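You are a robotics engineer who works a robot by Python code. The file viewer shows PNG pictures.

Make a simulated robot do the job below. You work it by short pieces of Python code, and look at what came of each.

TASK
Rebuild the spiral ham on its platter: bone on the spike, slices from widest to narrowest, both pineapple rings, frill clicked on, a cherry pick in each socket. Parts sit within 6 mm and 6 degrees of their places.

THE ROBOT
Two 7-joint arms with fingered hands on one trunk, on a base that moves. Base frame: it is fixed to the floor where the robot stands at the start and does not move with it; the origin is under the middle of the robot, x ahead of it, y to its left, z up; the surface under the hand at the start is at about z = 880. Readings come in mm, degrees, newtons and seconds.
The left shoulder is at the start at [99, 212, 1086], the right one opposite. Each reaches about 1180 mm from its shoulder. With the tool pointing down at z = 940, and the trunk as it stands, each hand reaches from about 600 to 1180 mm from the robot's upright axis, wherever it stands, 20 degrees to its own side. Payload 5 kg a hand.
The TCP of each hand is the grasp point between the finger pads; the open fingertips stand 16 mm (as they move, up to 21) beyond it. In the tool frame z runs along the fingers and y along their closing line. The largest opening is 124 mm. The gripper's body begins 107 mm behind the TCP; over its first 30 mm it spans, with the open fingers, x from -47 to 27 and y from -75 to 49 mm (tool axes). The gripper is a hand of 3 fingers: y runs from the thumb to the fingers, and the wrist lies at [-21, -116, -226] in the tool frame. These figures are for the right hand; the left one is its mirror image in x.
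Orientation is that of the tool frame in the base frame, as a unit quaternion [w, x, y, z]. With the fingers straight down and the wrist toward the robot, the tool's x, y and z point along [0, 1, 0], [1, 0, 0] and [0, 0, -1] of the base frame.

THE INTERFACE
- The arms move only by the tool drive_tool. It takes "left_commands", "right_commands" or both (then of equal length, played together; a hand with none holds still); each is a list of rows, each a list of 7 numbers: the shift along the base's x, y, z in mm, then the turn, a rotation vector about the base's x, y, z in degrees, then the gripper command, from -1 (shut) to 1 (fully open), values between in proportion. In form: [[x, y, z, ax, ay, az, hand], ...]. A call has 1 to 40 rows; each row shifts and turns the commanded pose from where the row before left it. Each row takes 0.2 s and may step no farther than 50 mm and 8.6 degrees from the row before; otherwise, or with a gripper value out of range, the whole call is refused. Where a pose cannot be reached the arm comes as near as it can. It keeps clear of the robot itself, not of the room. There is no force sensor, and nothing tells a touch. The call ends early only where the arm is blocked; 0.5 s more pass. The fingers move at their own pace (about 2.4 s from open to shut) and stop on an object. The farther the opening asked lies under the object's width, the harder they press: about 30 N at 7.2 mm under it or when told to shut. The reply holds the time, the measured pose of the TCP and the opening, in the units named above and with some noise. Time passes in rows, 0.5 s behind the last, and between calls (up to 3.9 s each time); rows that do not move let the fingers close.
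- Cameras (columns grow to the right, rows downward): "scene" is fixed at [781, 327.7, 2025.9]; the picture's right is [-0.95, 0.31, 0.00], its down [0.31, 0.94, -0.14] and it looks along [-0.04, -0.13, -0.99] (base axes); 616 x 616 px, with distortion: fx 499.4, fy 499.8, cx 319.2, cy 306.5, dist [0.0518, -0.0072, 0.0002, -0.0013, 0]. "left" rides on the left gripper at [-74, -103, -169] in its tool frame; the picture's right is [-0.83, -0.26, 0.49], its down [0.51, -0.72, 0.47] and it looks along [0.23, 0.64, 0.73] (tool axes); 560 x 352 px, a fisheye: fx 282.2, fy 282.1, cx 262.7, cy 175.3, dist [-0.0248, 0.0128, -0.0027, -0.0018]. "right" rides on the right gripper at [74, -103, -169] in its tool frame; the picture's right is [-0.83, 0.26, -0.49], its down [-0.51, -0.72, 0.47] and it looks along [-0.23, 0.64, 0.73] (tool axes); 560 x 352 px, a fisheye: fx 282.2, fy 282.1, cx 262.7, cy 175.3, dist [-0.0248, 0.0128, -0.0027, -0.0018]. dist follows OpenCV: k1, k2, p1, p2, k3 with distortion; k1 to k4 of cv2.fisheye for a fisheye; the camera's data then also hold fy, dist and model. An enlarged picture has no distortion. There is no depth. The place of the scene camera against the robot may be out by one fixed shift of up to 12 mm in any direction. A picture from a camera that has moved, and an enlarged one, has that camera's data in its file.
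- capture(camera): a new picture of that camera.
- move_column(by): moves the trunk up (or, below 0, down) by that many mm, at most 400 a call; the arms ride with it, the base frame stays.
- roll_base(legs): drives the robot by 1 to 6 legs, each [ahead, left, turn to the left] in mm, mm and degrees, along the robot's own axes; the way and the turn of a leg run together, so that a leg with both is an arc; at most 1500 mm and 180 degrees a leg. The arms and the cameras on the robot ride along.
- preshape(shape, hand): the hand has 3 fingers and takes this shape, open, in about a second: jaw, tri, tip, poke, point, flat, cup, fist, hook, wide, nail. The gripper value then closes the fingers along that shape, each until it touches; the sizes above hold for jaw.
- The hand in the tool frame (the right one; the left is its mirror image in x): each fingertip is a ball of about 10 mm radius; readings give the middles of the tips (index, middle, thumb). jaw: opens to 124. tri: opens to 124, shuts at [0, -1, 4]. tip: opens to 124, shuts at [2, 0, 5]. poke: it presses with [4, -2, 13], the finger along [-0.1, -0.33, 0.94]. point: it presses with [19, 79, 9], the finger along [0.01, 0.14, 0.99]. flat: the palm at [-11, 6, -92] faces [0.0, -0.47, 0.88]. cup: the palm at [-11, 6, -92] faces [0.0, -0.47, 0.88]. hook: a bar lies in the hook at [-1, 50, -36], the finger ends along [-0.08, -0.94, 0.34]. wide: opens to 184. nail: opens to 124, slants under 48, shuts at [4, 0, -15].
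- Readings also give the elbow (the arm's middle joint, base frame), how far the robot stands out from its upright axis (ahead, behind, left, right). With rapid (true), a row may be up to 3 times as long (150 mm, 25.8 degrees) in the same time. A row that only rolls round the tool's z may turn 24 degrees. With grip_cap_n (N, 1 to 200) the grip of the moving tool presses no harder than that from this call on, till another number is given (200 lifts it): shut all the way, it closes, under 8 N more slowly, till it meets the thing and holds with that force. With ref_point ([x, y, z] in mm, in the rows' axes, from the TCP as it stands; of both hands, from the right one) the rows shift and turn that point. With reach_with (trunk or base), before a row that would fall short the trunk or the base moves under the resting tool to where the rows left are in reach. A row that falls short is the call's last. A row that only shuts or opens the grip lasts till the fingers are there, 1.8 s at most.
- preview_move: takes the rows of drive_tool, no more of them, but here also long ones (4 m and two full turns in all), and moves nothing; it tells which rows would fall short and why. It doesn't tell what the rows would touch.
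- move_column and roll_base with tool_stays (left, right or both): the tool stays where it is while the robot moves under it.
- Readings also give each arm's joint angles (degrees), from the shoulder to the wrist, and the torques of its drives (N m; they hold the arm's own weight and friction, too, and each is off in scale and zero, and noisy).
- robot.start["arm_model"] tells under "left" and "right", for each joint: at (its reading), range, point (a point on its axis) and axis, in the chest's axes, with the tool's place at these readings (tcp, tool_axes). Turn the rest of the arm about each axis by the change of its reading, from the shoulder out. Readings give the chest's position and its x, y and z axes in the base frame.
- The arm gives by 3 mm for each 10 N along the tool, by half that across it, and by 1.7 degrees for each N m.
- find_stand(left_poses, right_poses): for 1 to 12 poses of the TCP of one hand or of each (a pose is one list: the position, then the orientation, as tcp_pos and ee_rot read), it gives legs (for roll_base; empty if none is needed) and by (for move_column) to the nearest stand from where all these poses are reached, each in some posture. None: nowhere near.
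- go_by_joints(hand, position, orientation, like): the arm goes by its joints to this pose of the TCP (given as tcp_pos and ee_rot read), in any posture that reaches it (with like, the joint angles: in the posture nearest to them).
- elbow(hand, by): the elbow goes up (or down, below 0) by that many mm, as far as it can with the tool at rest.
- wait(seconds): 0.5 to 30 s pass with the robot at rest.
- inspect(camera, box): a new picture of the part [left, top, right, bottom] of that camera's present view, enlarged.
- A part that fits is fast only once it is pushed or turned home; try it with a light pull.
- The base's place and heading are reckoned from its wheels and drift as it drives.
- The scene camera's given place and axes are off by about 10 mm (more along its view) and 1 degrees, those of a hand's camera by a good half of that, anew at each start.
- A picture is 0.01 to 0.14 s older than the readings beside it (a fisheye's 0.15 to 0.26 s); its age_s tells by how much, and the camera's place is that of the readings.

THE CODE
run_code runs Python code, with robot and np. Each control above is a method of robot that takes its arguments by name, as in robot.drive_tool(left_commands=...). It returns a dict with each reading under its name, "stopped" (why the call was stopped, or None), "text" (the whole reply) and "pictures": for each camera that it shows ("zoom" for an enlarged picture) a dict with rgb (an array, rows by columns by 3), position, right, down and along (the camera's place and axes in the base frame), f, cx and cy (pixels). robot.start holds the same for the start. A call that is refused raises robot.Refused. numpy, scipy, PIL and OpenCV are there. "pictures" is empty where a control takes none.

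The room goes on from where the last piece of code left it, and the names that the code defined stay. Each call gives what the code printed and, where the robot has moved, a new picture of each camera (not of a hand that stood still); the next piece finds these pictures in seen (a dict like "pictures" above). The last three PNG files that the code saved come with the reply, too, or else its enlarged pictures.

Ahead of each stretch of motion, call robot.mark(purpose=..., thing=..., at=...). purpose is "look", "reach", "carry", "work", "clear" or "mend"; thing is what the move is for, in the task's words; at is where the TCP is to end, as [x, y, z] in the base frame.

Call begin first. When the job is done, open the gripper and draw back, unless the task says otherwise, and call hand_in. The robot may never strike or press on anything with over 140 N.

Request:
begin()

```text
The code runs in /workdir/runs/start0.
t: 0.0
left_tcp_pos: [597.1, 447.6, 1186.2]
left_ee_rot: [0.001, 0.707, 0.707, 0.0]
left_gripper_width: 123.7
left_shape: jaw
left_fingertips: [[-9.4, 70.7, 4.5], [16.2, 71.4, 4.9], [0.2, -72.2, 1.7]]
left_joint angles: [105.6, 66.4, -15.2, 113.8, 78.4, -115.2, 31.1]
left_joint torques: [25.14, 9.57, 11.77, -1.67, -0.57, 0.99, 0.13]
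left_elbow: [297.6, 646.7, 1045.6]
right_tcp_pos: [776.6, -194.3, 1188.7]
right_ee_rot: [0.001, 0.707, 0.708, -0.001]
right_gripper_width: 123.7
right_shape: jaw
right_fingertips: [[9.5, 71.7, 4.0], [-15.7, 72.3, 5.9], [-0.1, -71.7, 2.6]]
right_joint angles: [121.9, 34.8, -39.4, 99.4, 58.0, -115.2, 42.1]
right_joint torques: [41.28, -4.59, 10.26, -4.2, -0.64, 0.13, 0.08]
right_elbow: [505.9, -466.0, 1082.9]
trunk travel left (down, up): [-275.0, 288.0]
robot x, y, heading: [1.5, 0.2, -0.1]
stands out: [872.0, 297.0, 740.0, 563.0]
chest position: [82.4, 0.4, 1098.2]
chest axes: [[0.8074, 0.0, -0.59], [0.0, 1.0, 0.0], [0.59, 0.0, 0.8074]]
at 0 s; pictures: scene, right, left
```

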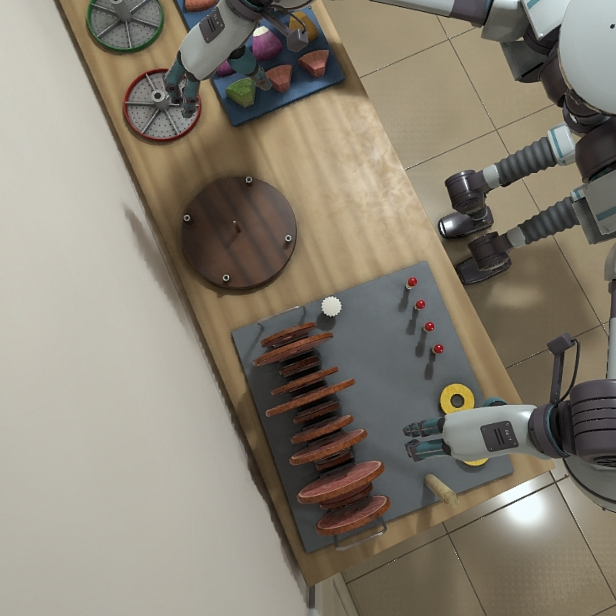

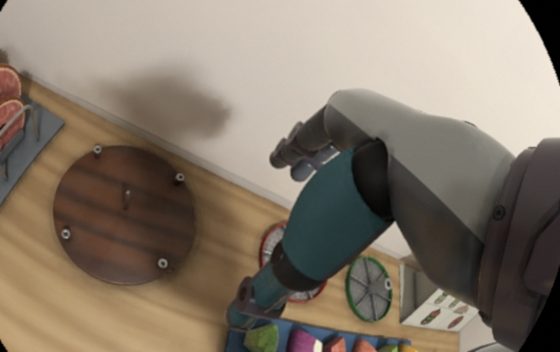

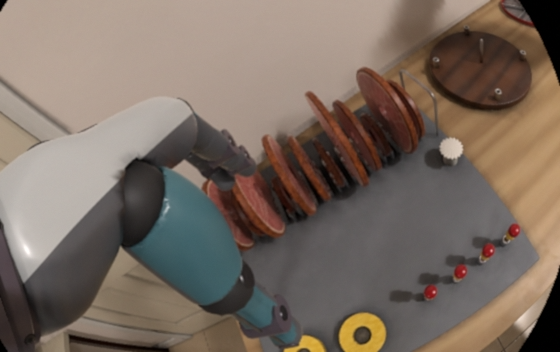

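```python
import json, os
from PIL import Image
print(robot.start.keys())
print(robot.start['arm_model'])
for k,v in robot.start['pictures'].items():
    print(k,{a:b for a,b in v.items() if a!='rgb'})
r=robot.inspect(camera='scene',box=[220,290,420,560]); Image.fromarray(r['pictures']['zoom']['rgb']).save('a.png')
print(r['text'])
print({a:b for a,b in r['pictures']['zoom'].items() if a!='rgb'}, r['pictures']['zoom']['rgb'].shape)
r=robot.inspect(camera='scene',box=[170,165,310,305]); Image.fromarray(r['pictures']['zoom']['rgb']).save('b.png')
r=robot.inspect(camera='scene',box=[380,370,530,520]); Image.fromarray(r['pictures']['zoom']['rgb']).save('c.png')
```

```text
dict_keys(['stopped', 'text', 't', 'left_tcp_pos', 'left_ee_rot', 'left_gripper_width', 'left_shape', 'left_fingertips', 'left_joint angles', 'left_joint torques', 'left_elbow', 'right_tcp_pos', 'right_ee_rot', 'right_gripper_width', 'right_shape', 'right_fingertips', 'right_joint angles', 'right_joint torques', 'right_elbow', 'trunk travel left (down, up)', 'robot x, y, heading', 'stands out', 'chest position', 'chest axes', 'pictures', 'arm_model'])
{'left': {'at': [105.56, 66.36, -15.17, 113.83, 78.41, -115.17, 31.05], 'range': [[-66.0, 170.0], [-23.0, 147.0], [-147.0, 147.0], [2.0, 144.0], [-164.0, 164.0], [-115.0, 115.0], [-172.0, 172.0]], 'point': [[20.0, 127.9, 0.0], [20.0, 211.7, 0.0], [75.4, 343.2, 15.4], [203.8, 646.2, 87.2], [190.4, 608.9, 227.5], [135.8, 469.0, 487.5], [188.4, 469.0, 471.5]], 'axis': [[0.0, -1.0, 0.0], [-0.2683, 0.0, 0.9633], [-0.3862, -0.9161, -0.1076], [0.922, -0.3869, -0.0148], [0.1817, 0.4661, -0.8659], [-0.1497, -0.8572, -0.4928], [-0.9569, 0.0001, 0.2904]], 'slides': [False, False, False, False, False, False, False], 'tcp': [362.3, 447.6, 373.6], 'tool_axes': [[-0.0002,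 1.0, -0.0009], [0.8078, 0.0007, 0.5894], [0.5894, -0.0007, -0.8078]]}, 'right': {'at': [121.86, 34.84, -39.36, 99.36, 58.04, -115.17, 42.05], 'range': [[-66.0, 170.0], [-23.0, 147.0], [-147.0, 147.0], [2.0, 144.0], [-164.0, 164.0], [-115.0, 115.0], [-172.0, 172.0]], 'point': [[20.0, -128.0, 0.0], [20.0, -211.7, 0.0], [120.0, -293.7, 62.2], [349.9, -466.3, 237.7], [344.0, -397.8, 366.3], [280.2, -215.7, 596.3], [332.8, -215.7, 580.4]], 'axis': [[0.0, -1.0, 0.0], [0.5278, 0.0, -0.8494], [0.6971, -0.5713, 0.4332], [-0.7099, -0.6346, 0.3055], [-0.2125, 0.6065, 0.7662], [0.1939, -0.7423, 0.6414], [0.9572, -0.0001, -0.2894]], 'slides': [False, False, False, False, False, False, False], 'tcp': [506.7, -194.4, 482.6], 'tool_axes': [[0.0, 1.0, -0.0003], [0.8072, 0.0002, 0.5903], [0.5903, -0.0003, -0.8072]]}}
scene {'position': array([ 781. ,  327.7, 2025.9]), 'right': array([-0.9491,  0.3149,  0.    ]), 'down': array([ 0.3119,  0.9401, -0.138 ]), 'along': array([-0.0435, -0.131 , -0.9904]), 'f': 499.4, 'cx': 319.2, 'cy': 306.5, 'fy': 499.8, 'dist': array([ 0.0518, -0.0072,  0.0002, -0.0013,  0.    ]), 'model': 'radial', 'age_s': 0.052}
right {'position': array([ 673.4, -121.5, 1357.9]), 'right': array([ 0.2611, -0.8296,  0.4935]), 'down': array([-0.7221, -0.5072, -0.4705]), 'along': array([ 0.6406, -0.2335, -0.7315]), 'f': 282.2, 'cx': 262.7, 'cy': 175.3, 'fy': 282.1, 'dist': array([-0.0248,  0.0128, -0.0027, -0.0018]), 'model': 'fisheye', 'age_s': 0.172}
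left {'position': array([ 492.1,  373.4, 1354.4]), 'right': array([-0.2617, -0.8309, -0.491 ]), 'down': array([-0.7227,  0.5059, -0.471 ]), 'along': array([ 0.6397,  0.2315, -0.7329]), 'f': 282.2, 'cx': 262.7, 'cy': 175.3, 'fy': 282.1, 'dist': array([-0.0248,  0.0128, -0.0027, -0.0018]), 'model': 'fisheye', 'age_s': 0.231}
2.31 times; it has an f, cx and cy of its own
{'position': array([ 781. ,  327.7, 2025.9]), 'right': array([-0.9491,  0.3149,  0.    ]), 'down': array([ 0.3119,  0.9401, -0.138 ]), 'along': array([-0.0435, -0.131 , -0.9904]), 'f': 1154.0, 'cx': 305.9, 'cy': 38.0, 'age_s': 0.052} (616, 616, 3)
at 0 s; pictures: a.png, b.png, c.png
```

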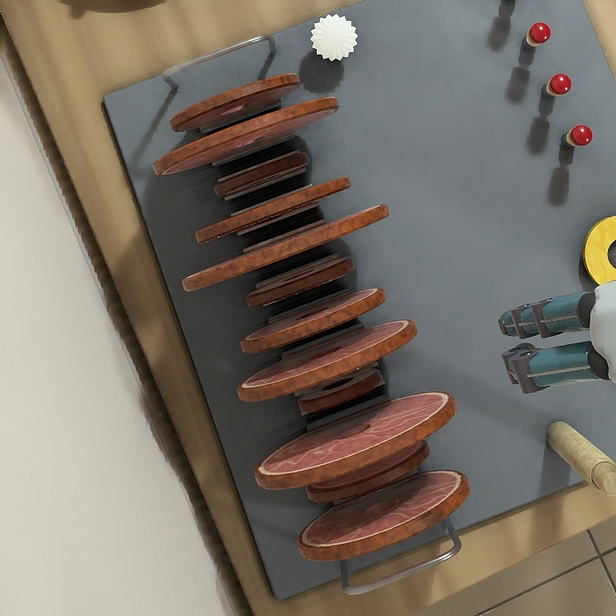

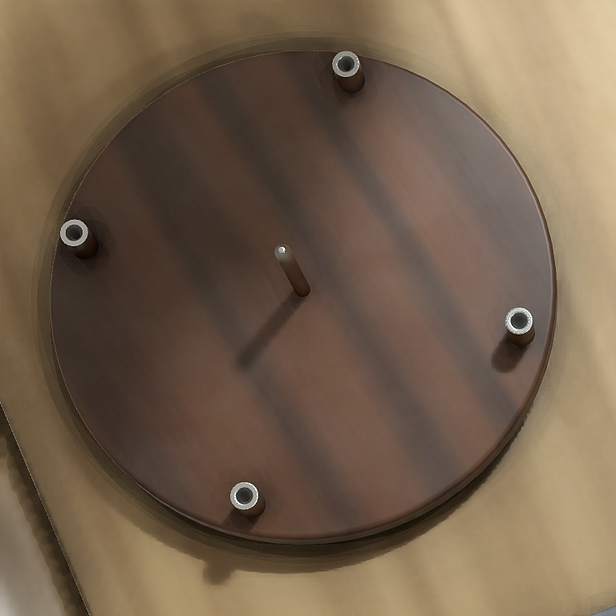

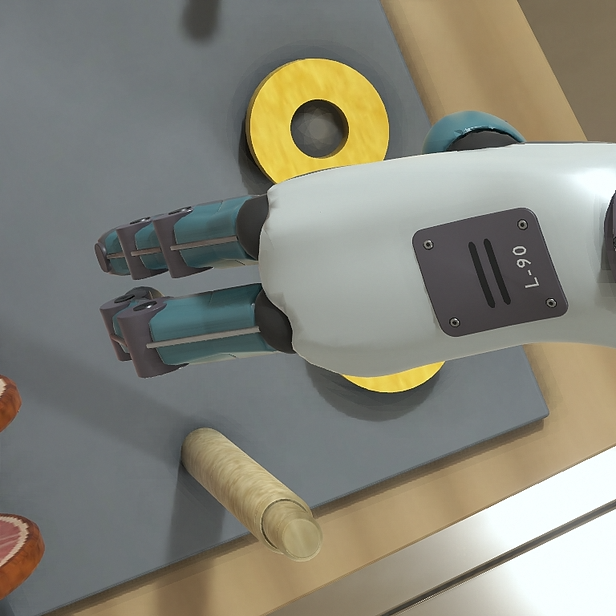

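```python
def Z(cam,box,name=None):
    r=robot.inspect(camera=cam,box=[int(b) for b in box]); p=r['pictures']['zoom']
    if name: Image.fromarray(p['rgb']).save(name)
    return p
L1=Z('left',[190,50,440,270],'a.png')
L2=Z('left',[400,10,550,190],'b.png')
L3=Z('left',[400,200,540,330],'c.png')
for p in (L1,L2,L3): print({a:b for a,b in p.items() if a!='rgb'}, p['rgb'].shape)
```

```text
{'position': array([ 492.1,  373.4, 1354.4]), 'right': array([-0.2617, -0.8309, -0.491 ]), 'down': array([-0.7227,  0.5059, -0.471 ]), 'along': array([ 0.6397,  0.2315, -0.7329]), 'f': 513.9, 'cx': 146.3, 'cy': 319.9, 'age_s': 0.231} (560, 560, 3)
{'position': array([ 492.1,  373.4, 1354.4]), 'right': array([-0.2617, -0.8309, -0.491 ]), 'down': array([-0.7227,  0.5059, -0.471 ]), 'along': array([ 0.6397,  0.2315, -0.7329]), 'f': 251.0, 'cx': 21.5, 'cy': 538.1, 'age_s': 0.231} (560, 560, 3)
{'position': array([ 492.1,  373.4, 1354.4]), 'right': array([-0.2617, -0.8309, -0.491 ]), 'down': array([-0.7227,  0.5059, -0.471 ]), 'along': array([ 0.6397,  0.2315, -0.7329]), 'f': 273.4, 'cx': -26.4, 'cy': -26.4, 'age_s': 0.231} (560, 560, 3)
at 0 s; pictures: a.png, b.png, c.png
```

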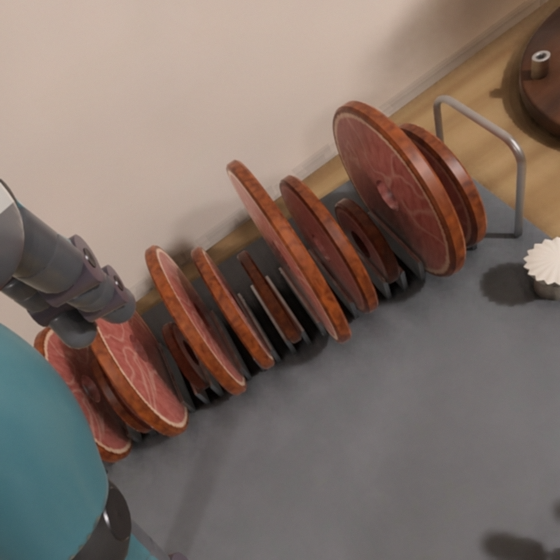

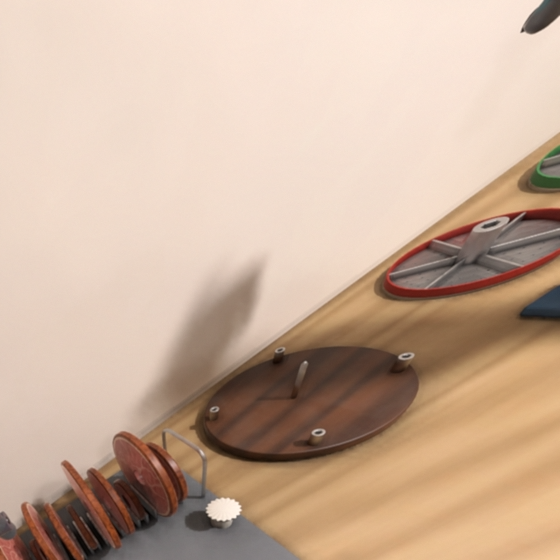

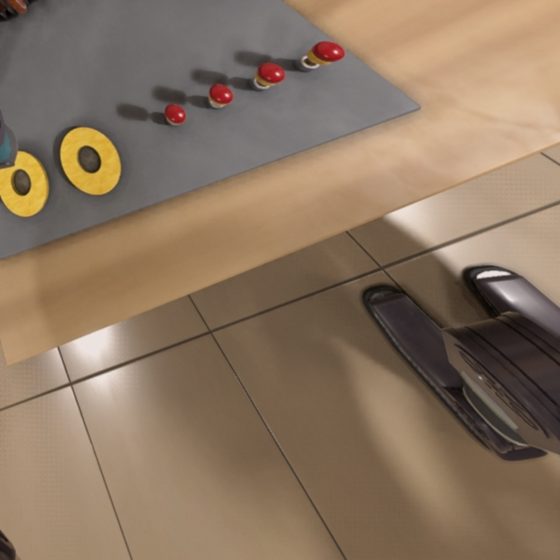

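```python
R1=Z('right',[40,130,210,300],'a.png')
S1=Z('scene',[360,260,470,390],'b.png')
S2=Z('scene',[245,280,355,390],'c.png')
for p in (R1,S1,S2): print({a:b for a,b in p.items() if a!='rgb'}, p['rgb'].shape)
```

```text
{'position': array([ 673.4, -121.5, 1357.9]), 'right': array([ 0.2611, -0.8296,  0.4935]), 'down': array([-0.7221, -0.5072, -0.4705]), 'along': array([ 0.6406, -0.2335, -0.7315]), 'f': 589.8, 'cx': 672.1, 'cy': 153.9, 'age_s': 0.172} (560, 560, 3)
{'position': array([ 781. ,  327.7, 2025.9]), 'right': array([-0.9491,  0.3149,  0.    ]), 'down': array([ 0.3119,  0.9401, -0.138 ]), 'along': array([-0.0435, -0.131 , -0.9904]), 'f': 2371.5, 'cx': -145.6, 'cy': 220.6, 'age_s': 0.052} (616, 616, 3)
{'position': array([ 781. ,  327.7, 2025.9]), 'right': array([-0.9491,  0.3149,  0.    ]), 'down': array([ 0.3119,  0.9401, -0.138 ]), 'along': array([-0.0435, -0.131 , -0.9904]), 'f': 2799.5, 'cx': 415.1, 'cy': 148.8, 'age_s': 0.052} (616, 616, 3)
at 0 s; pictures: a.png, b.png, c.png
```

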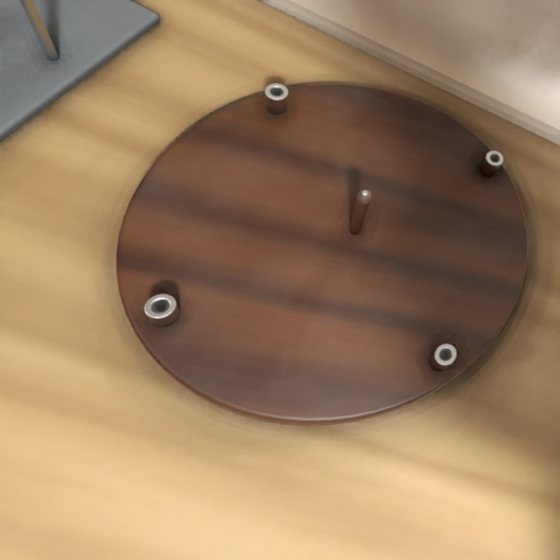

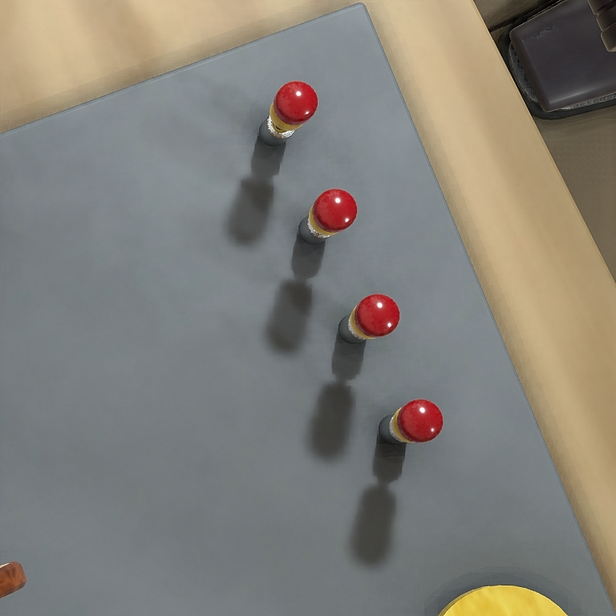

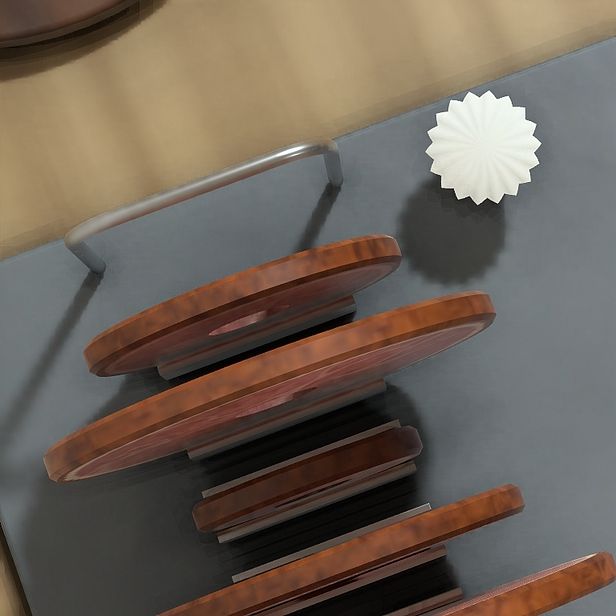

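```python
import cv2
from scipy.spatial.transform import Rotation as Rot
from scipy.optimize import least_squares
np.set_printoptions(precision=1,suppress=True,linewidth=160)
def camR(p):
    R=np.array([p['right'],p['down'],p['along']],float)
    U,_,Vt=np.linalg.svd(R); return U@Vt   # world->cam
def ray(p,uv):
    uv=np.array(uv,float).reshape(-1,1,2)
    K=np.array([[p['f'],0,p['cx']],[0,p.get('fy',p['f']),p['cy']],[0,0,1.]])
    if 'dist' in p:
        if p['model']=='fisheye': n=cv2.fisheye.undistortPoints(uv,K,np.array(p['dist'],float))
        else: n=cv2.undistortPoints(uv,K,np.array(p['dist'],float))
    else: n=cv2.undistortPoints(uv,K,None)
    n=n.reshape(-1,2); d=np.c_[n,np.ones(len(n))]@camR(p)
    d/=np.linalg.norm(d,axis=1,keepdims=True)
    return d[0] if len(d)==1 else d
def proj(p,X):
    X=np.array(X,float).reshape(-1,3); c=(X-p['position'])@camR(p).T
    K=np.array([[p['f'],0,p['cx']],[0,p.get('fy',p['f']),p['cy']],[0,0,1.]])
    if 'dist' in p and p['model']=='fisheye':
        r=np.hypot(c[:,0],c[:,1]); th=np.arctan2(r,c[:,2]); k=p['dist']
        td=th*(1+k[0]*th**2+k[1]*th**4+k[2]*th**6+k[3]*th**8)
        uv=np.c_[K[0,0]*td*c[:,0]/np.maximum(r,1e-9)+K[0,2],K[1,1]*td*c[:,1]/np.maximum(r,1e-9)+K[1,2]]
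    else:
        uv=cv2.projectPoints(c,np.zeros(3),np.zeros(3),K,np.array(p['dist'],float) if 'dist' in p else None)[0].reshape(-1,2)
    return uv[0] if len(uv)==1 else uv
def onz(p,uv,z,ax=2):
    d=np.atleast_2d(ray(p,uv)); t=(z-p['position'][ax])/d[:,ax]; X=p['position']+d*t[:,None]
    return X[0] if len(X)==1 else X
def tri(obs):
    A=np.zeros((3,3));b=np.zeros(3)
    for p,uv in obs:
        d=ray(p,uv);M=np.eye(3)-np.outer(d,d);A+=M;b+=M@p['position']
    X=np.linalg.solve(A,b)
    e=[np.linalg.norm(np.cross(X-p['position'],ray(p,uv))) for p,uv in obs]
    return X,np.array(e)
SP=Z('scene',[170,165,310,305])
SR=Z('scene',[220,290,420,560])
SB=Z('scene',[380,370,530,520])
P0={k:v for k,v in robot.start['pictures'].items()}
print('spike tip',tri([(SP,(282,250)),(R1,(365,194)),(L2,(305,363))]))
print('spike base',tri([(SP,(304,292)),(R1,(356,231)),(L2,(296,396))]))
print('sockA',tri([(SP,(346,64)),(R1,(446,354)),(L2,(406,357))]))
print('sockB',tri([(SP,(74,233)),(R1,(494,158)),(L2,(280,351))]))
print('sockC',tri([(SP,(244,495)),(R1,(276,91)),(L2,(214,410))]))
print('sockD',tri([(SP,(519,320)),(R1,(160,306)),(L2,(318,433))]))
for a,b in zip([(296,102),(335,210),(378,315),(421,421)],[(328,52),(271,73),(221,95),(175,114)]):
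    print('cherry',tri([(S1,a),(L3,b)]))
print('frill',tri([(S2,(483,148)),(L2,(224,510))]))
print('ring',tri([(SB,(319,128)),(L3,(90,160))]))
print('mat corner',tri([(S1,(362,3)),(L3,(420,107))]))
print('mat corner2',tri([(SR,(103,97)),(R1,(160,16))]))
print('bone base', onz(SB,(203,450),885), 'top',onz(SB,(300,538),1050))
```

```text
spike tip (array([848.4, -57.4, 958.5]), array([7.5, 3. , 9.1]))
spike base (array([847.4, -57.3, 895.9]), array([10.7,  3.4, 11.5]))
sockA (array([ 789.7, -157.3,  917.1]), array([6.7, 4.2, 9.5]))
sockB (array([ 950.1, -115.8,  914.3]), array([ 8.3,  2.5, 10.3]))
sockC (array([908.4,  43.7, 913.1]), array([8.3, 2.8, 9.6]))
sockD (array([747.4,   1.7, 915.3]), array([6.9, 4.6, 9. ]))
cherry (array([520.8, 194.4, 960.2]), array([6., 6.]))
cherry (array([521.5, 246. , 963. ]), array([6.8, 6.8]))
cherry (array([519.3, 295.7, 960. ]), array([7.4, 7.4]))
cherry (array([517.6, 345.2, 956.3]), array([8.3, 8.3]))
frill (array([701.8, 181.8, 920.2]), array([9.2, 9.2]))
ring (array([504.1, 467.6, 874.5]), array([9.5, 9.5]))
mat corner (array([460.9, 153.2, 905.5]), array([5.2, 5.2]))
mat corner2 (array([945.8, 165.1, 862.6]), array([2.6, 2.6]))
bone base [622.3 614.2 885. ] top [ 616.8  622.6 1050. ]
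at 0 s; pictures: 011_zoom.png, 012_zoom.png, 013_zoom.png
```

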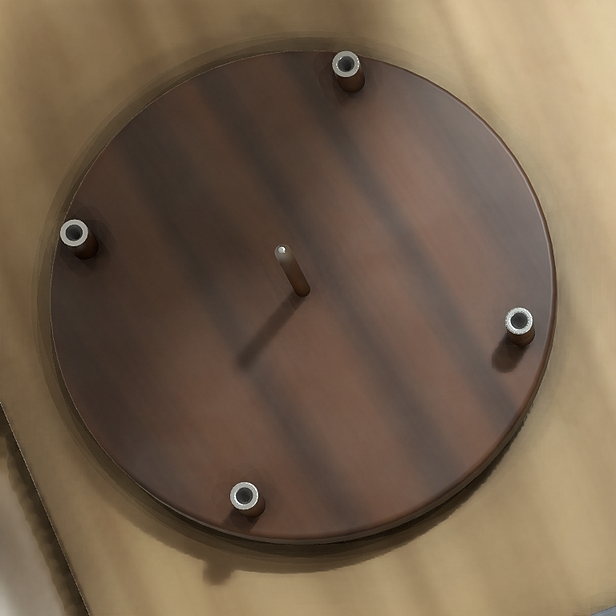

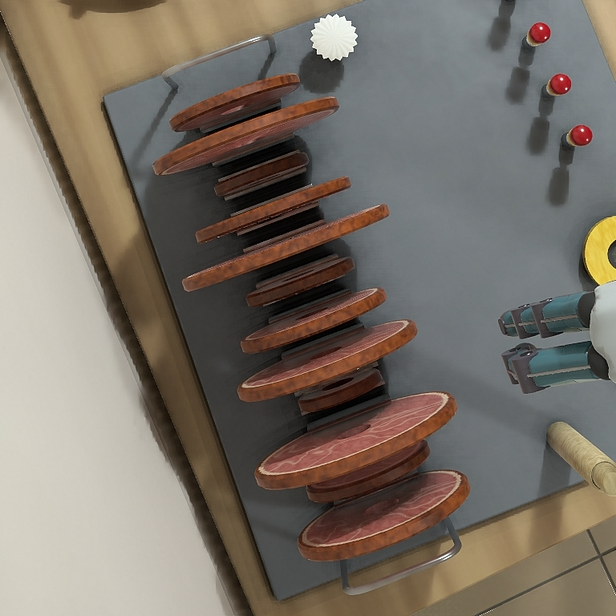

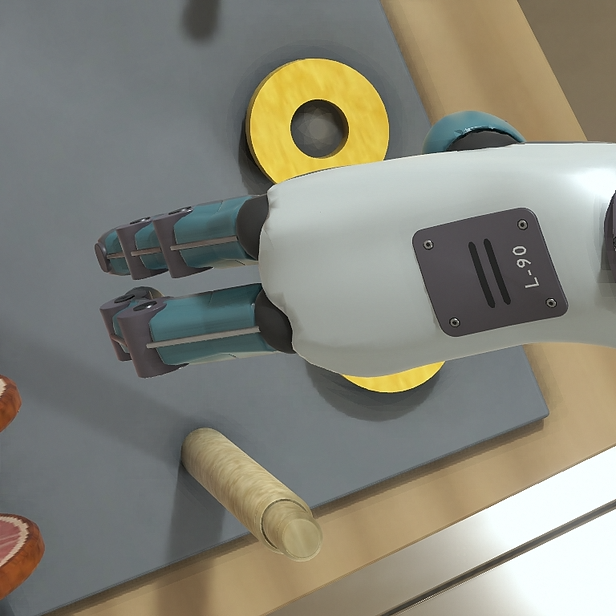

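```python
SB2=Z('scene',[410,455,480,525],'a.png')
SR2=Z('scene',[255,360,365,470],'b.png')
SR3=Z('scene',[290,445,400,555],'c.png')
for p in (SB2,SR2,SR3): print(p['f'],p['cx'],p['cy'])
```

```text
4421.9 -796.7 -1299.6
2799.5 359.2 -296.9
2810.0 163.1 -769.4
at 0 s; pictures: a.png, b.png, c.png
```

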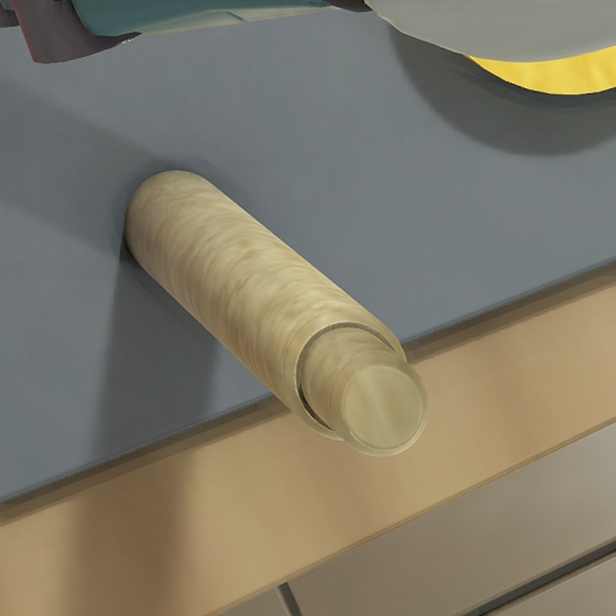

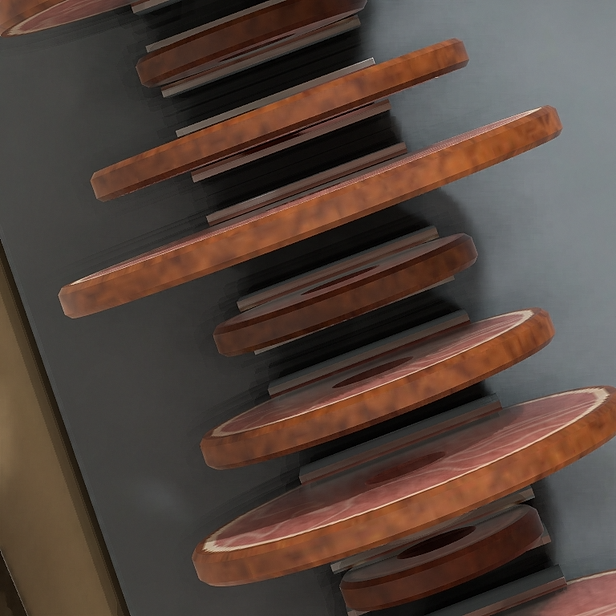

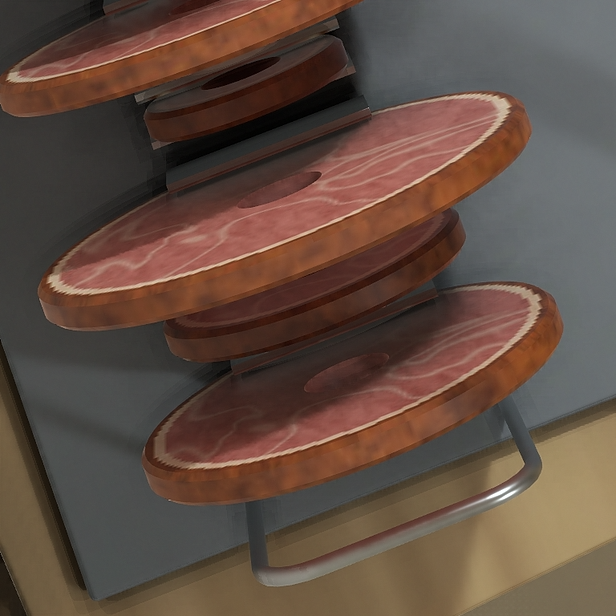

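```python
L4=Z('left',[300,55,440,195],'a.png')
L5=Z('left',[190,120,330,260],'b.png')
R2=Z('right',[0,60,90,200],'c.png')
for p in (L4,L5,R2): print(p['f'],p['cx'],p['cy'])
```

```text
841.5 -112.2 473.5
1067.0 291.4 218.6
674.3 1039.2 463.9
at 0 s; pictures: a.png, b.png, c.png
```

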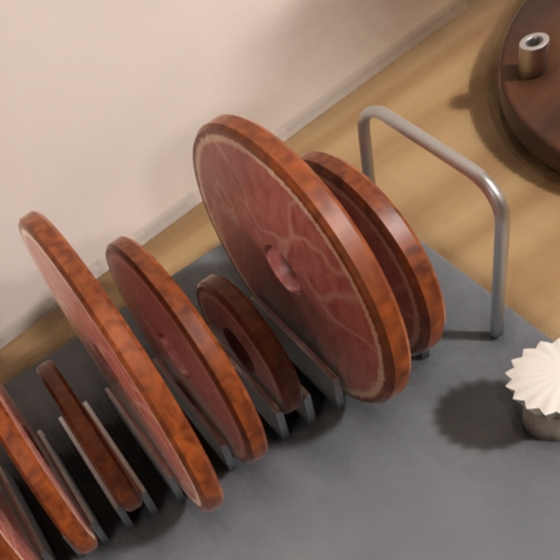

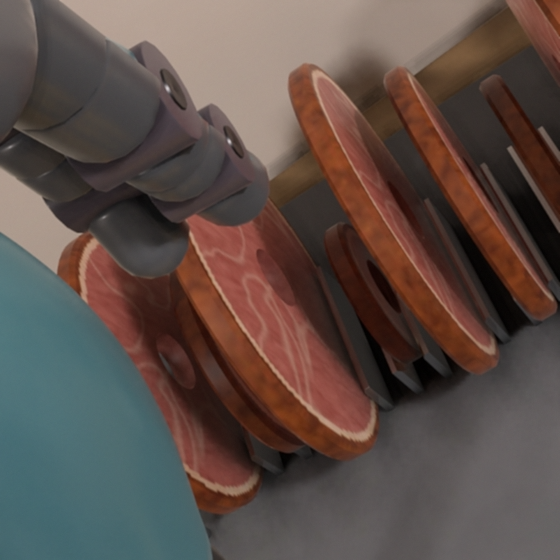

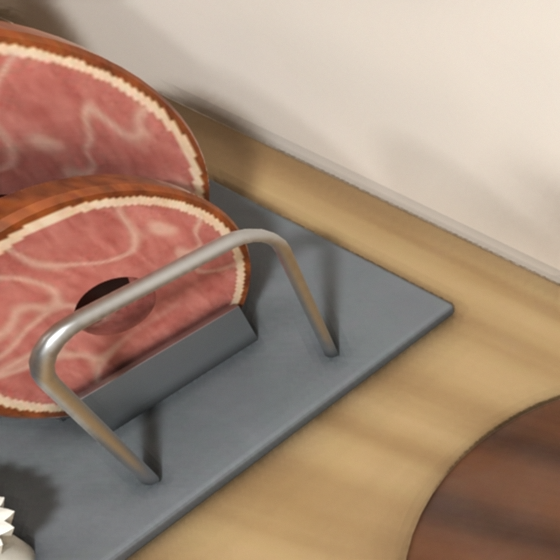

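```python
def tag(p,cam): p['cam']=cam; return p
for p in (SP,SR,SB,S1,S2,SB2,SR2,SR3,P0['scene']): tag(p,'scene')
for p in (L1,L2,L3,L4,L5,P0['left']): tag(p,'left')
for p in (R1,R2,P0['right']): tag(p,'right')
_Z=Z
def Z(cam,box,name=None): return tag(_Z(cam,box,name),cam)
CORR={c:np.zeros(6) for c in ('scene','left','right')}
def C(p,corr=None):
    c=(corr or CORR)[p['cam']]; R=camR(p); q=dict(p)
    R2_=Rot.from_rotvec(np.radians(c[:3])).as_matrix()@R
    q['right'],q['down'],q['along']=R2_; q['position']=p['position']+R.T@c[3:]
    return q
OBS=[]
def ob(name,*lst,s=1.0):
    for p,uv in lst: OBS.append((name,p,np.array(uv,float),s))
ob('spT',(SP,(282,250)),(R1,(365,194)),(L2,(305,363)))
ob('spB',(SP,(303,291)),(R1,(356,230)),(L2,(296,396)),s=2)
ob('sA',(SP,(346,64)),(R1,(446,354)),(L2,(406,357)))
ob('sB',(SP,(74,233)),(R1,(494,158)),(L2,(280,351)))
ob('sC',(SP,(244,495)),(R1,(276,91)),(L2,(214,410)),(L4,(534,41)))
ob('sD',(SP,(519,320)),(R1,(160,306)),(L2,(318,433)))
for i,(a,b) in enumerate(zip([(296,102),(335,210),(378,315),(421,421)],[(328,52),(271,73),(221,95),(175,114)])): ob('ch%d'%i,(S1,a),(L3,b))
ob('frill',(S2,(483,148)),(L2,(224,510)),s=2)
ob('ring1',(SB,(319,128)),(L3,(90,160)),s=1.5)
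ob('m1',(S1,(362,3)),(L3,(420,107)),s=2)
ob('m2',(SR,(103,97)),(R2,(453,306)),s=2)
ob('hf1',(S2,(98,267)),(R2,(332,352)),s=2)
ob('hf2',(S2,(335,183)),(R2,(150,479)),(L4,(497,333)),s=2)
ob('ht1',(S2,(72,238)),(R2,(268,235)),(L4,(368,112)),s=3)
ob('ht2',(S2,(328,147)),(R2,(41,358)),(L4,(498,195)),s=3)
SAMEZ=[['sA','sB','sC','sD'],['ch0','ch1','ch2','ch3'],['m1','m2','hf1','hf2'],['ht1','ht2']]
VERT=[('spT','spB')]
FIXZ=[('m1',884,4)]
def BA(verbose=True):
    global CORR,PT
    names=sorted({o[0] for o in OBS}); cams=['scene','left','right']
    x0=[CORR[c] for c in cams]
    for n in names:
        x0.append(tri([(C(o[1]),o[2]) for o in OBS if o[0]==n])[0])
    x0=np.concatenate(x0)
    pre=[]
    for n,p,uv,s in OBS:
        R=camR(p); pre.append((names.index(n),cams.index(p['cam']),R,p['position'],R@ray(p,uv),s*(0.0005 if p['cam']=='scene' else 0.0012)))
    def res(x,det=False):
        cs=x[:18].reshape(3,6); X=x[18:].reshape(-1,3); r=[]
        Rs=[Rot.from_rotvec(np.radians(c[:3])).as_matrix() for c in cs]
        dd=[]
        for i,k,R,pos,d,s in pre:
            v=Rs[k]@(R@(X[i]-pos)-cs[k][3:]); n=np.linalg.norm(v)
            e=(v/n-d); r+=list(e/s); dd.append(np.linalg.norm(e)*n)
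        if det: return dd
        r+=list(cs[0][:3]/1.0)+list(cs[0][3:]/12)
        for k in (1,2): r+=list(cs[k][:3]/0.5)+list(cs[k][3:]/4)
        g=lambda n:X[names.index(n)]
        for grp in SAMEZ:
            z=np.array([g(n)[2] for n in grp]); r+=list((z-z.mean())/0.4)
        for a,b in VERT: r+=list((g(a)-g(b))[:2]/0.5)
        for n,z,s in FIXZ: r.append((g(n)[2]-z)/s)
        return np.array(r)
    sol=least_squares(res,x0,loss='soft_l1',f_scale=2)
    CORR={c:sol.x[6*i:6*i+6] for i,c in enumerate(cams)}
    PT={n:sol.x[18+3*i:21+3*i] for i,n in enumerate(names)}
    cov=np.linalg.inv(sol.jac.T@sol.jac); sd=np.sqrt(np.diag(cov))
    if verbose:
        dd=res(sol.x,True)
        for c in cams: print(c,np.round(CORR[c],2).tolist())
        for i,n in enumerate(names): print(n,PT[n],'sd',sd[18+3*i:21+3*i],'res',np.array([d for d,o in zip(dd,OBS) if o[0]==n]))
BA()
```

```text
scene [-0.44, -0.1, -0.06, -5.5, -2.09, 18.9]
left [-0.05, 0.45, 0.32, -2.71, -0.45, 2.79]
right [-0.18, 0.03, 0.11, 2.36, 1.81, -4.27]
ch0 [524.3 185.  941.5] sd [3.5 3.7 3.9] res [0.1 0.1]
ch1 [524.7 237.3 941.6] sd [3.5 3.7 3.9] res [0.3 0.3]
ch2 [522.5 288.9 941.5] sd [3.6 3.7 3.9] res [0.2 0.2]
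ch3 [521.  339.7 941.6] sd [3.6 3.8 3.9] res [0. 0.]
frill [706.6 177.4 916.8] sd [3.9 3.8 4.5] res [0.5 0.7]
hf1 [867.7 170.7 883.1] sd [4.6 4.  3.6] res [0.6 1.2]
hf2 [766.  167.7 883.1] sd [4.1 3.8 3.6] res [0.3 0.7 1.2]
ht1 [864.4 170.6 986.8] sd [4.4 3.9 3.4] res [1.2 0.9 1.3]
ht2 [768.1 167.7 986.9] sd [4.  3.7 3.4] res [2.3 1.1 2.2]
m1 [462.5 141.9 883. ] sd [3.9 3.9 3.5] res [0.6 0.7]
m2 [937.  156.6 882.9] sd [4.9 4.2 3.6] res [1.1 2.4]
ring1 [510.1 458.8 891. ] sd [4.  4.5 6.2] res [0.2 0.2]
sA [ 792.4 -159.   916.5] sd [4.4 4.4 3.6] res [0.2 0.2 0.2]
sB [ 951.4 -115.8  916.5] sd [5.1 4.5 3.6] res [0.2 0.1 0.4]
sC [908.7  43.2 916.6] sd [4.7 4.  3.6] res [0.5 0.3 1.  0.9]
sD [749.3   0.3 916.5] sd [4.  3.8 3.6] res [0.4 0.2 0.5]
spB [850.2 -58.1 896. ] sd [4.4 4.  4.2] res [1.6 0.5 2.8]
spT [850.3 -58.1 959.3] sd [4.4 4.  3.5] res [0.1 0.1 0.3]
at 0 s; pictures: none, as the robot has not moved
```

```python
def overlay(p,curves,name,scale=1,col=(0,255,0)):
    im=np.ascontiguousarray(p['rgb']).copy()
    if scale!=1: im=cv2.resize(im,None,fx=scale,fy=scale,interpolation=cv2.INTER_CUBIC)
    q=C(p)
    for c in curves:
        uv=(np.atleast_2d(proj(q,c))+0.5)*scale-0.5
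        if len(uv)==1: cv2.circle(im,tuple(int(round(a*16)) for a in uv[0]),32,col,1,cv2.LINE_AA,4)
        else: cv2.polylines(im,[np.round(uv*16).astype(np.int32)],False,col,1,cv2.LINE_AA,4)
    Image.fromarray(im).save(name)
def circ(c,n,r,k=90,r2=None):
    n=np.array(n,float);n/=np.linalg.norm(n); a=np.cross(n,[0,0,1.]) if abs(n[2])<.9 else np.cross(n,[0,1.,0]); a/=np.linalg.norm(a); b=np.cross(n,a)
    t=np.linspace(0,2*np.pi,k); return np.array(c)+r*np.outer(np.cos(t),a)+(r2 or r)*np.outer(np.sin(t),b)
ends=[(S2,(88,358),(400,251)),(S2,(47,469),(494,307)),(S2,(194,519),(421,441)),(SR2,(93,187),(467,53)),(SR2,(60,303),(561,121)),(SR2,(215,342),(477,249)),(SR2,(202,453),(554,324)),(SR,(238,391),(416,330)),(SR3,(146,124),(346,57)),(SR3,(40,303),(529,125)),(SR3,(165,338),(465,228)),(SR3,(143,471),(562,318))]
SL=[]
for p,a,b in ends:
    R=60
    for _ in range(8):
        A=onz(C(p),a,886+R);B=onz(C(p),b,886+R);R=np.linalg.norm(A-B)/2
    c=(A+B)/2; SL.append((c,R)); print(c,round(2*R,1),'yaw',round(np.degrees(np.arctan2(*(A-B)[[1,0]])),1))
cur=[]
for c,R in SL:
    for s in(-1,1): cur.append(circ(c+[0,5.5*s,0],[-0.03,1,0],R))
overlay(L1,cur,'a.png',2)
overlay(SR,cur,'b.png',2)
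q=C(SB2); b=onz(q,(176,222),883); print('bone base',b)
for z in (1040,1060,1080,1100): print(z,onz(q,(383,408),z),onz(q,(352,380),z))
print('dia', 103/4421.9*np.dot(b-q['position'],q['along']))
```

```text
[814.1 210.2 948.4] 124.8 yaw 0.6
[813.4 245.3 973.4] 174.8 yaw 1.5
[812.3 280.  931.7] 91.4 yaw 0.5
[811.3 314.4 959.4] 146.7 yaw 1.1
[810.3 349.2 981.9] 191.7 yaw 1.3
[808.8 383.8 937.9] 103.9 yaw 0.8
[807.7 418.3 954.6] 137.2 yaw 1.2
[807.1 453.1 968.1] 164.2 yaw -0.0
[805.7 487.8 925.2] 78.4 yaw -0.5
[805.  523.9 977.5] 182.9 yaw 0.8
[803.1 556.8 943.8] 115.6 yaw 0.9
[802.3 592.1 964.7] 157.3 yaw 0.7
bone base [623.8 597.3 883. ]
1040 [ 618.1  607.6 1040. ] [ 622.3  600.3 1040. ]
1060 [ 621.6  601.7 1060. ] [ 625.7  594.6 1060. ]
1080 [ 625.   595.8 1080. ] [ 629.   588.8 1080. ]
1100 [ 628.5  589.9 1100. ] [ 632.4  583.  1100. ]
dia 25.206526770551832
at 0 s; pictures: a.png, b.png
```

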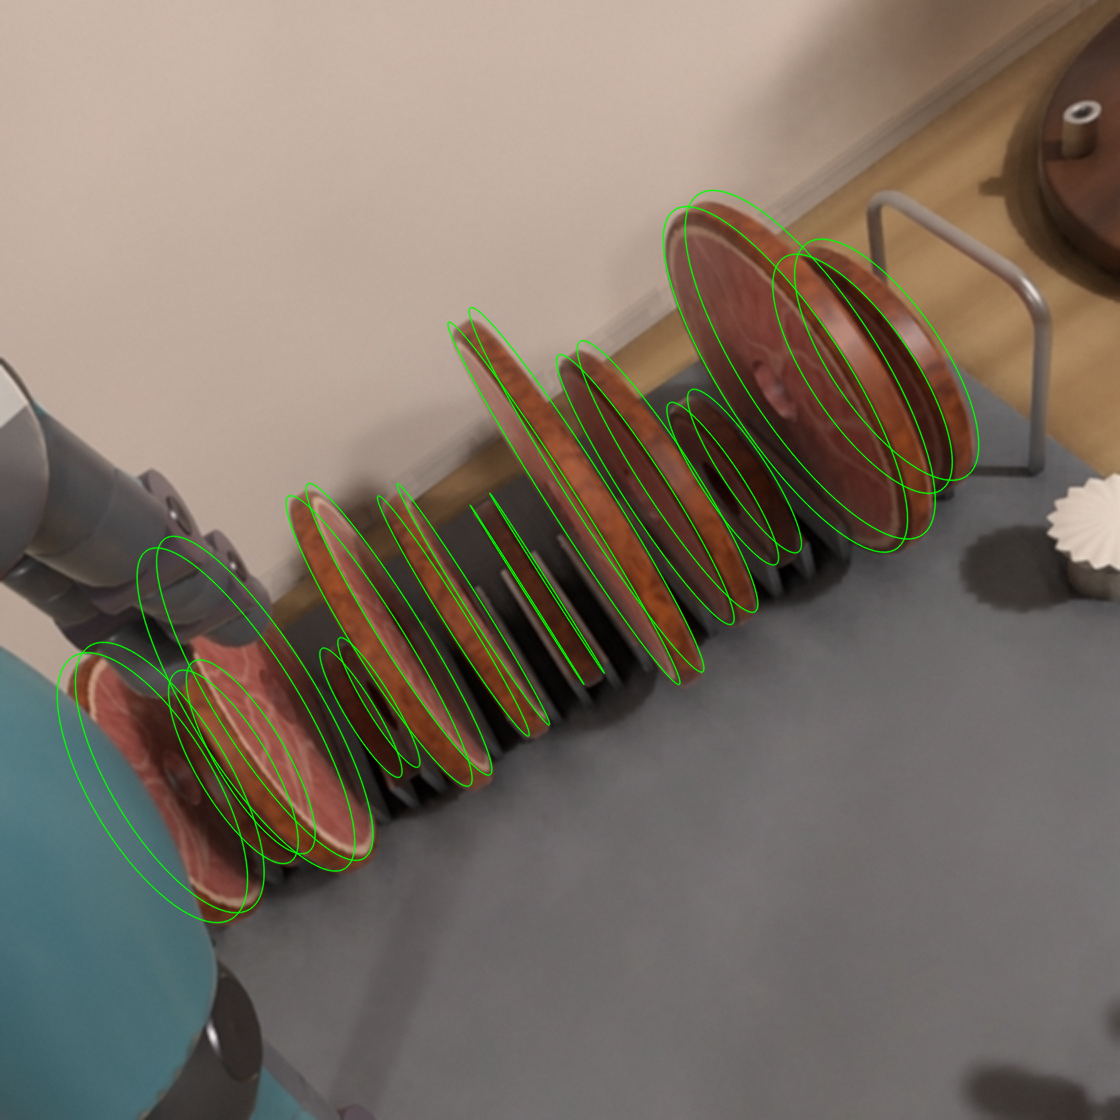

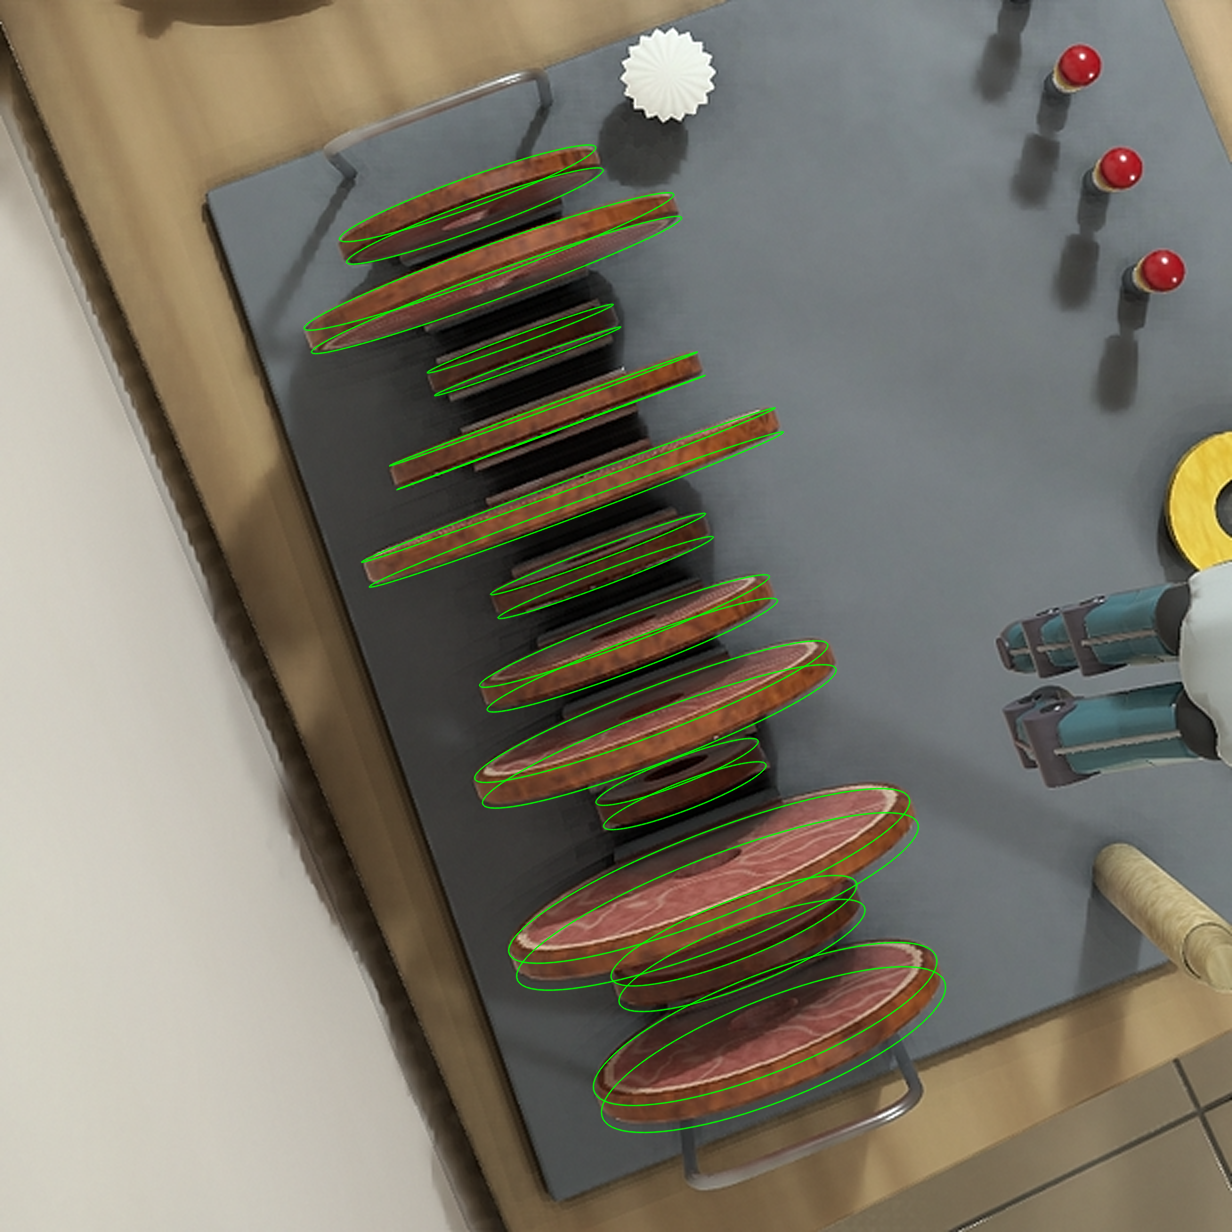

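```python
AM=robot.start['arm_model']; ST=robot.start
def chest(st): return np.array(st['chest position']),np.array(st['chest axes']).T
def FK(hand,q,st=None,full=False):
    m=AM[hand]; cp,cR=chest(st or ST)
    R=np.eye(3);t=np.zeros(3);pts=[]
    for i in range(7):
        a=np.array(m['axis'][i]);a=a/np.linalg.norm(a);p=np.array(m['point'][i])
        pts.append(cp+cR@(R@p+t))
        Ri=Rot.from_rotvec(a*np.radians(q[i]-m['at'][i])).as_matrix()
        t=R@(p-Ri@p)+t;R=R@Ri
    P=cp+cR@(R@np.array(m['tcp'])+t); RR=cR@R@np.array(m['tool_axes']).T
    return (P,RR,np.array(pts)) if full else (P,RR)
def q2R(q): return Rot.from_quat([q[1],q[2],q[3],q[0]]).as_matrix()
def R2q(R): q=Rot.from_matrix(R).as_quat(); return [q[3],q[0],q[1],q[2]]
def frame(z,y):
    z=np.array(z,float);z/=np.linalg.norm(z);y=np.array(y,float);y-=z*(y@z);y/=np.linalg.norm(y);return np.c_[np.cross(y,z),y,z]
def IK(hand,P,R,q0,w=0.01):
    lo,hi=np.array(AM[hand]['range']).T; q0=np.clip(q0,lo+.1,hi-.1)
    def f(q):
        p,r=FK(hand,q); return np.r_[p-P,np.degrees(Rot.from_matrix(r@R.T).as_rotvec())*3,w*(q-q0),0.3*np.maximum(0,np.abs(q-(lo+hi)/2)-(hi-lo)/2+10)*0.3]
    s=least_squares(f,q0,bounds=(lo,hi)); return s.x,np.linalg.norm(s.fun[:6])
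def Rz(a): return Rot.from_euler('z',a,degrees=True).as_matrix()
def Ry(a): return Rot.from_euler('y',a,degrees=True).as_matrix()
def Rx(a): return Rot.from_euler('x',a,degrees=True).as_matrix()
def down(yaw): return Rz(yaw)@frame([0,0,-1],[1,0,0])
def pickR(a,yaw=0): return Rz(yaw)@Ry(a)@frame([1,0,0],[0,1,0])
def placeR(b,pitch=0): return Rz(b)@Ry(pitch)@frame([1,0,0],[0,0,-1])
qL=np.array(ST['left_joint angles'])
print(FK('left',qL))
def show(n,P,R,hand='left',q0=None):
    q,e=IK(hand,np.array(P,float),R,qL if q0 is None else q0); print(n,q,round(e,1),'elbow',FK(hand,q,full=True)[2][3]); return q
for yaw in (0,20,-20): show('bone top %d'%yaw,[624,597,1030],down(yaw))
for yaw in (0,-20,-45): show('spike top %d'%yaw,[850,-58,1115],down(yaw))
for a in (0,30,45,60,90):
    for y in (210,592):
        R=pickR(a); show('pick %d y%d'%(a,y),np.array([810,y,960])-55*R[:,2],R)
for b in (15,0,-20,-40,-75):
    for z in (940,1100):
        R=placeR(b); show('place %d z%d'%(b,z),np.array([850,-58,z])-70*R[:,2],R)
W1=Z('scene',[110,150,250,330],'a.png')
```

```text
(array([ 595.2,  448.4, 1186.3]), array([[-0.,  1., -0.],
       [ 1.,  0., -0.],
       [-0., -0., -1.]]))
bone top 0 [  63.5   62.6   19.2  107.7   66.  -105.1    7.5] 0.0 elbow [225.1 642.2 915.6]
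bone top 20 [ 93.2  94.3 -37.3 112.1  76.5 -78.5  39.2] 0.0 elbow [ 102.3  690.8 1118. ]
bone top -20 [  66.    62.5   18.2  101.7   76.9 -105.1  -10.6] 0.0 elbow [233.4 641.5 920.2]
spike top 0 [ 125.1   13.7  -55.8   84.8   49.6 -105.4   53.9] 0.0 elbow [ 570.7  296.2 1098.1]
spike top -20 [ 120.2   13.3  -47.4   84.7   52.4 -100.8   33.2] 0.0 elbow [ 570.2  296.4 1062. ]
spike top -45 [118.8  13.3 -43.1  80.2  64.  -95.8   8.4] 0.0 elbow [ 569.2  298.4 1052.1]
pick 0 y210 [  70.9   34.4  -48.5  127.8  -42.  -103.7  153.1] 0.0 elbow [351.9 460.1 763.1]
pick 0 y592 [ 68.4 -12.   49.3 119.5   5.6 -46.6  54.7] 0.0 elbow [371.4 139.1 698.6]
pick 30 y210 [  67.5    1.7  -17.8  127.4  -44.4 -106.8   96.6] 0.0 elbow [376.7 215.4 695.5]
pick 30 y592 [ 58.2  34.5  15.6 119.2  -0.1 -88.4  97.1] 0.0 elbow [276.4 491.  738.9]
pick 45 y210 [ 138.6   43.7  -96.8  121.3   49.2 -115.   172. ] 0.9 elbow [ 461.4  516.7 1162.1]
pick 45 y592 [  67.3   51.3    0.2  113.3   13.6 -101.7  103.7] 0.0 elbow [283.8 585.8 849.3]
pick 60 y210 [ 150.    39.7 -106.   112.    68.1 -109.3  164.5] 0.0 elbow [ 459.5  491.2 1234.8]
pick 60 y592 [  92.2   66.   -33.   104.3   33.9 -106.1  110.9] 0.0 elbow [291.8 641.1 992.7]
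pick 90 y210 [ 158.    27.6 -119.3   87.1   94.7 -107.9  137.8] 0.0 elbow [ 480.4  406.2 1302.4]
pick 90 y592 [ 144.5   58.1  -98.8   79.2   61.7 -109.4  101.9] 0.0 elbow [ 369.   599.4 1170.2]
place 15 z940 [ 128.3   13.1  -95.9  108.2   40.2 -102.1  -73. ] 0.0 elbow [ 572.4  285.6 1100.4]
place 15 z1100 [ 139.4   13.3  -87.8  106.    52.  -105.3  -80. ] 0.0 elbow [ 559.4  287.3 1196.4]
place 0 z940 [ 57.5 -23.  -20.2 121.1 -24.6 -93.2 172. ] 42.1 elbow [288.6  13.7 693.1]
place 0 z1100 [  78.5  -23.   -20.2  118.6  -25.6 -111.9  172. ] 46.5 elbow [416.9  13.8 787.3]
place -20 z940 [ 59.9 -20.9 -13.5 122.8  -8.8 -97.6 169.2] 0.0 elbow [309.6  33.9 694.1]
place -20 z1100 [  79.9  -23.   -11.2  120.5   -9.  -114.5  172. ] 0.4 elbow [426.9  18.8 794.8]
place -40 z940 [  64.8  -13.    -4.3  120.3   17.7 -103.2  157.8] 0.0 elbow [353.2 101.8 695.1]
place -40 z1100 [  83.9   -8.5   -6.8  118.    25.  -115.   172. ] 0.4 elbow [472.1 137.  794.9]
place -75 z940 [ 78.6  16.4 -14.7  98.6  70.3 -93.8 145.8] 0.0 elbow [435.8 338.3 769.3]
place -75 z1100 [ 94.3  18.7 -17.9  96.4  78.  -97.7 156.7] 0.0 elbow [504.4 355.1 874.2]
at 0 s; pictures: a.png
```

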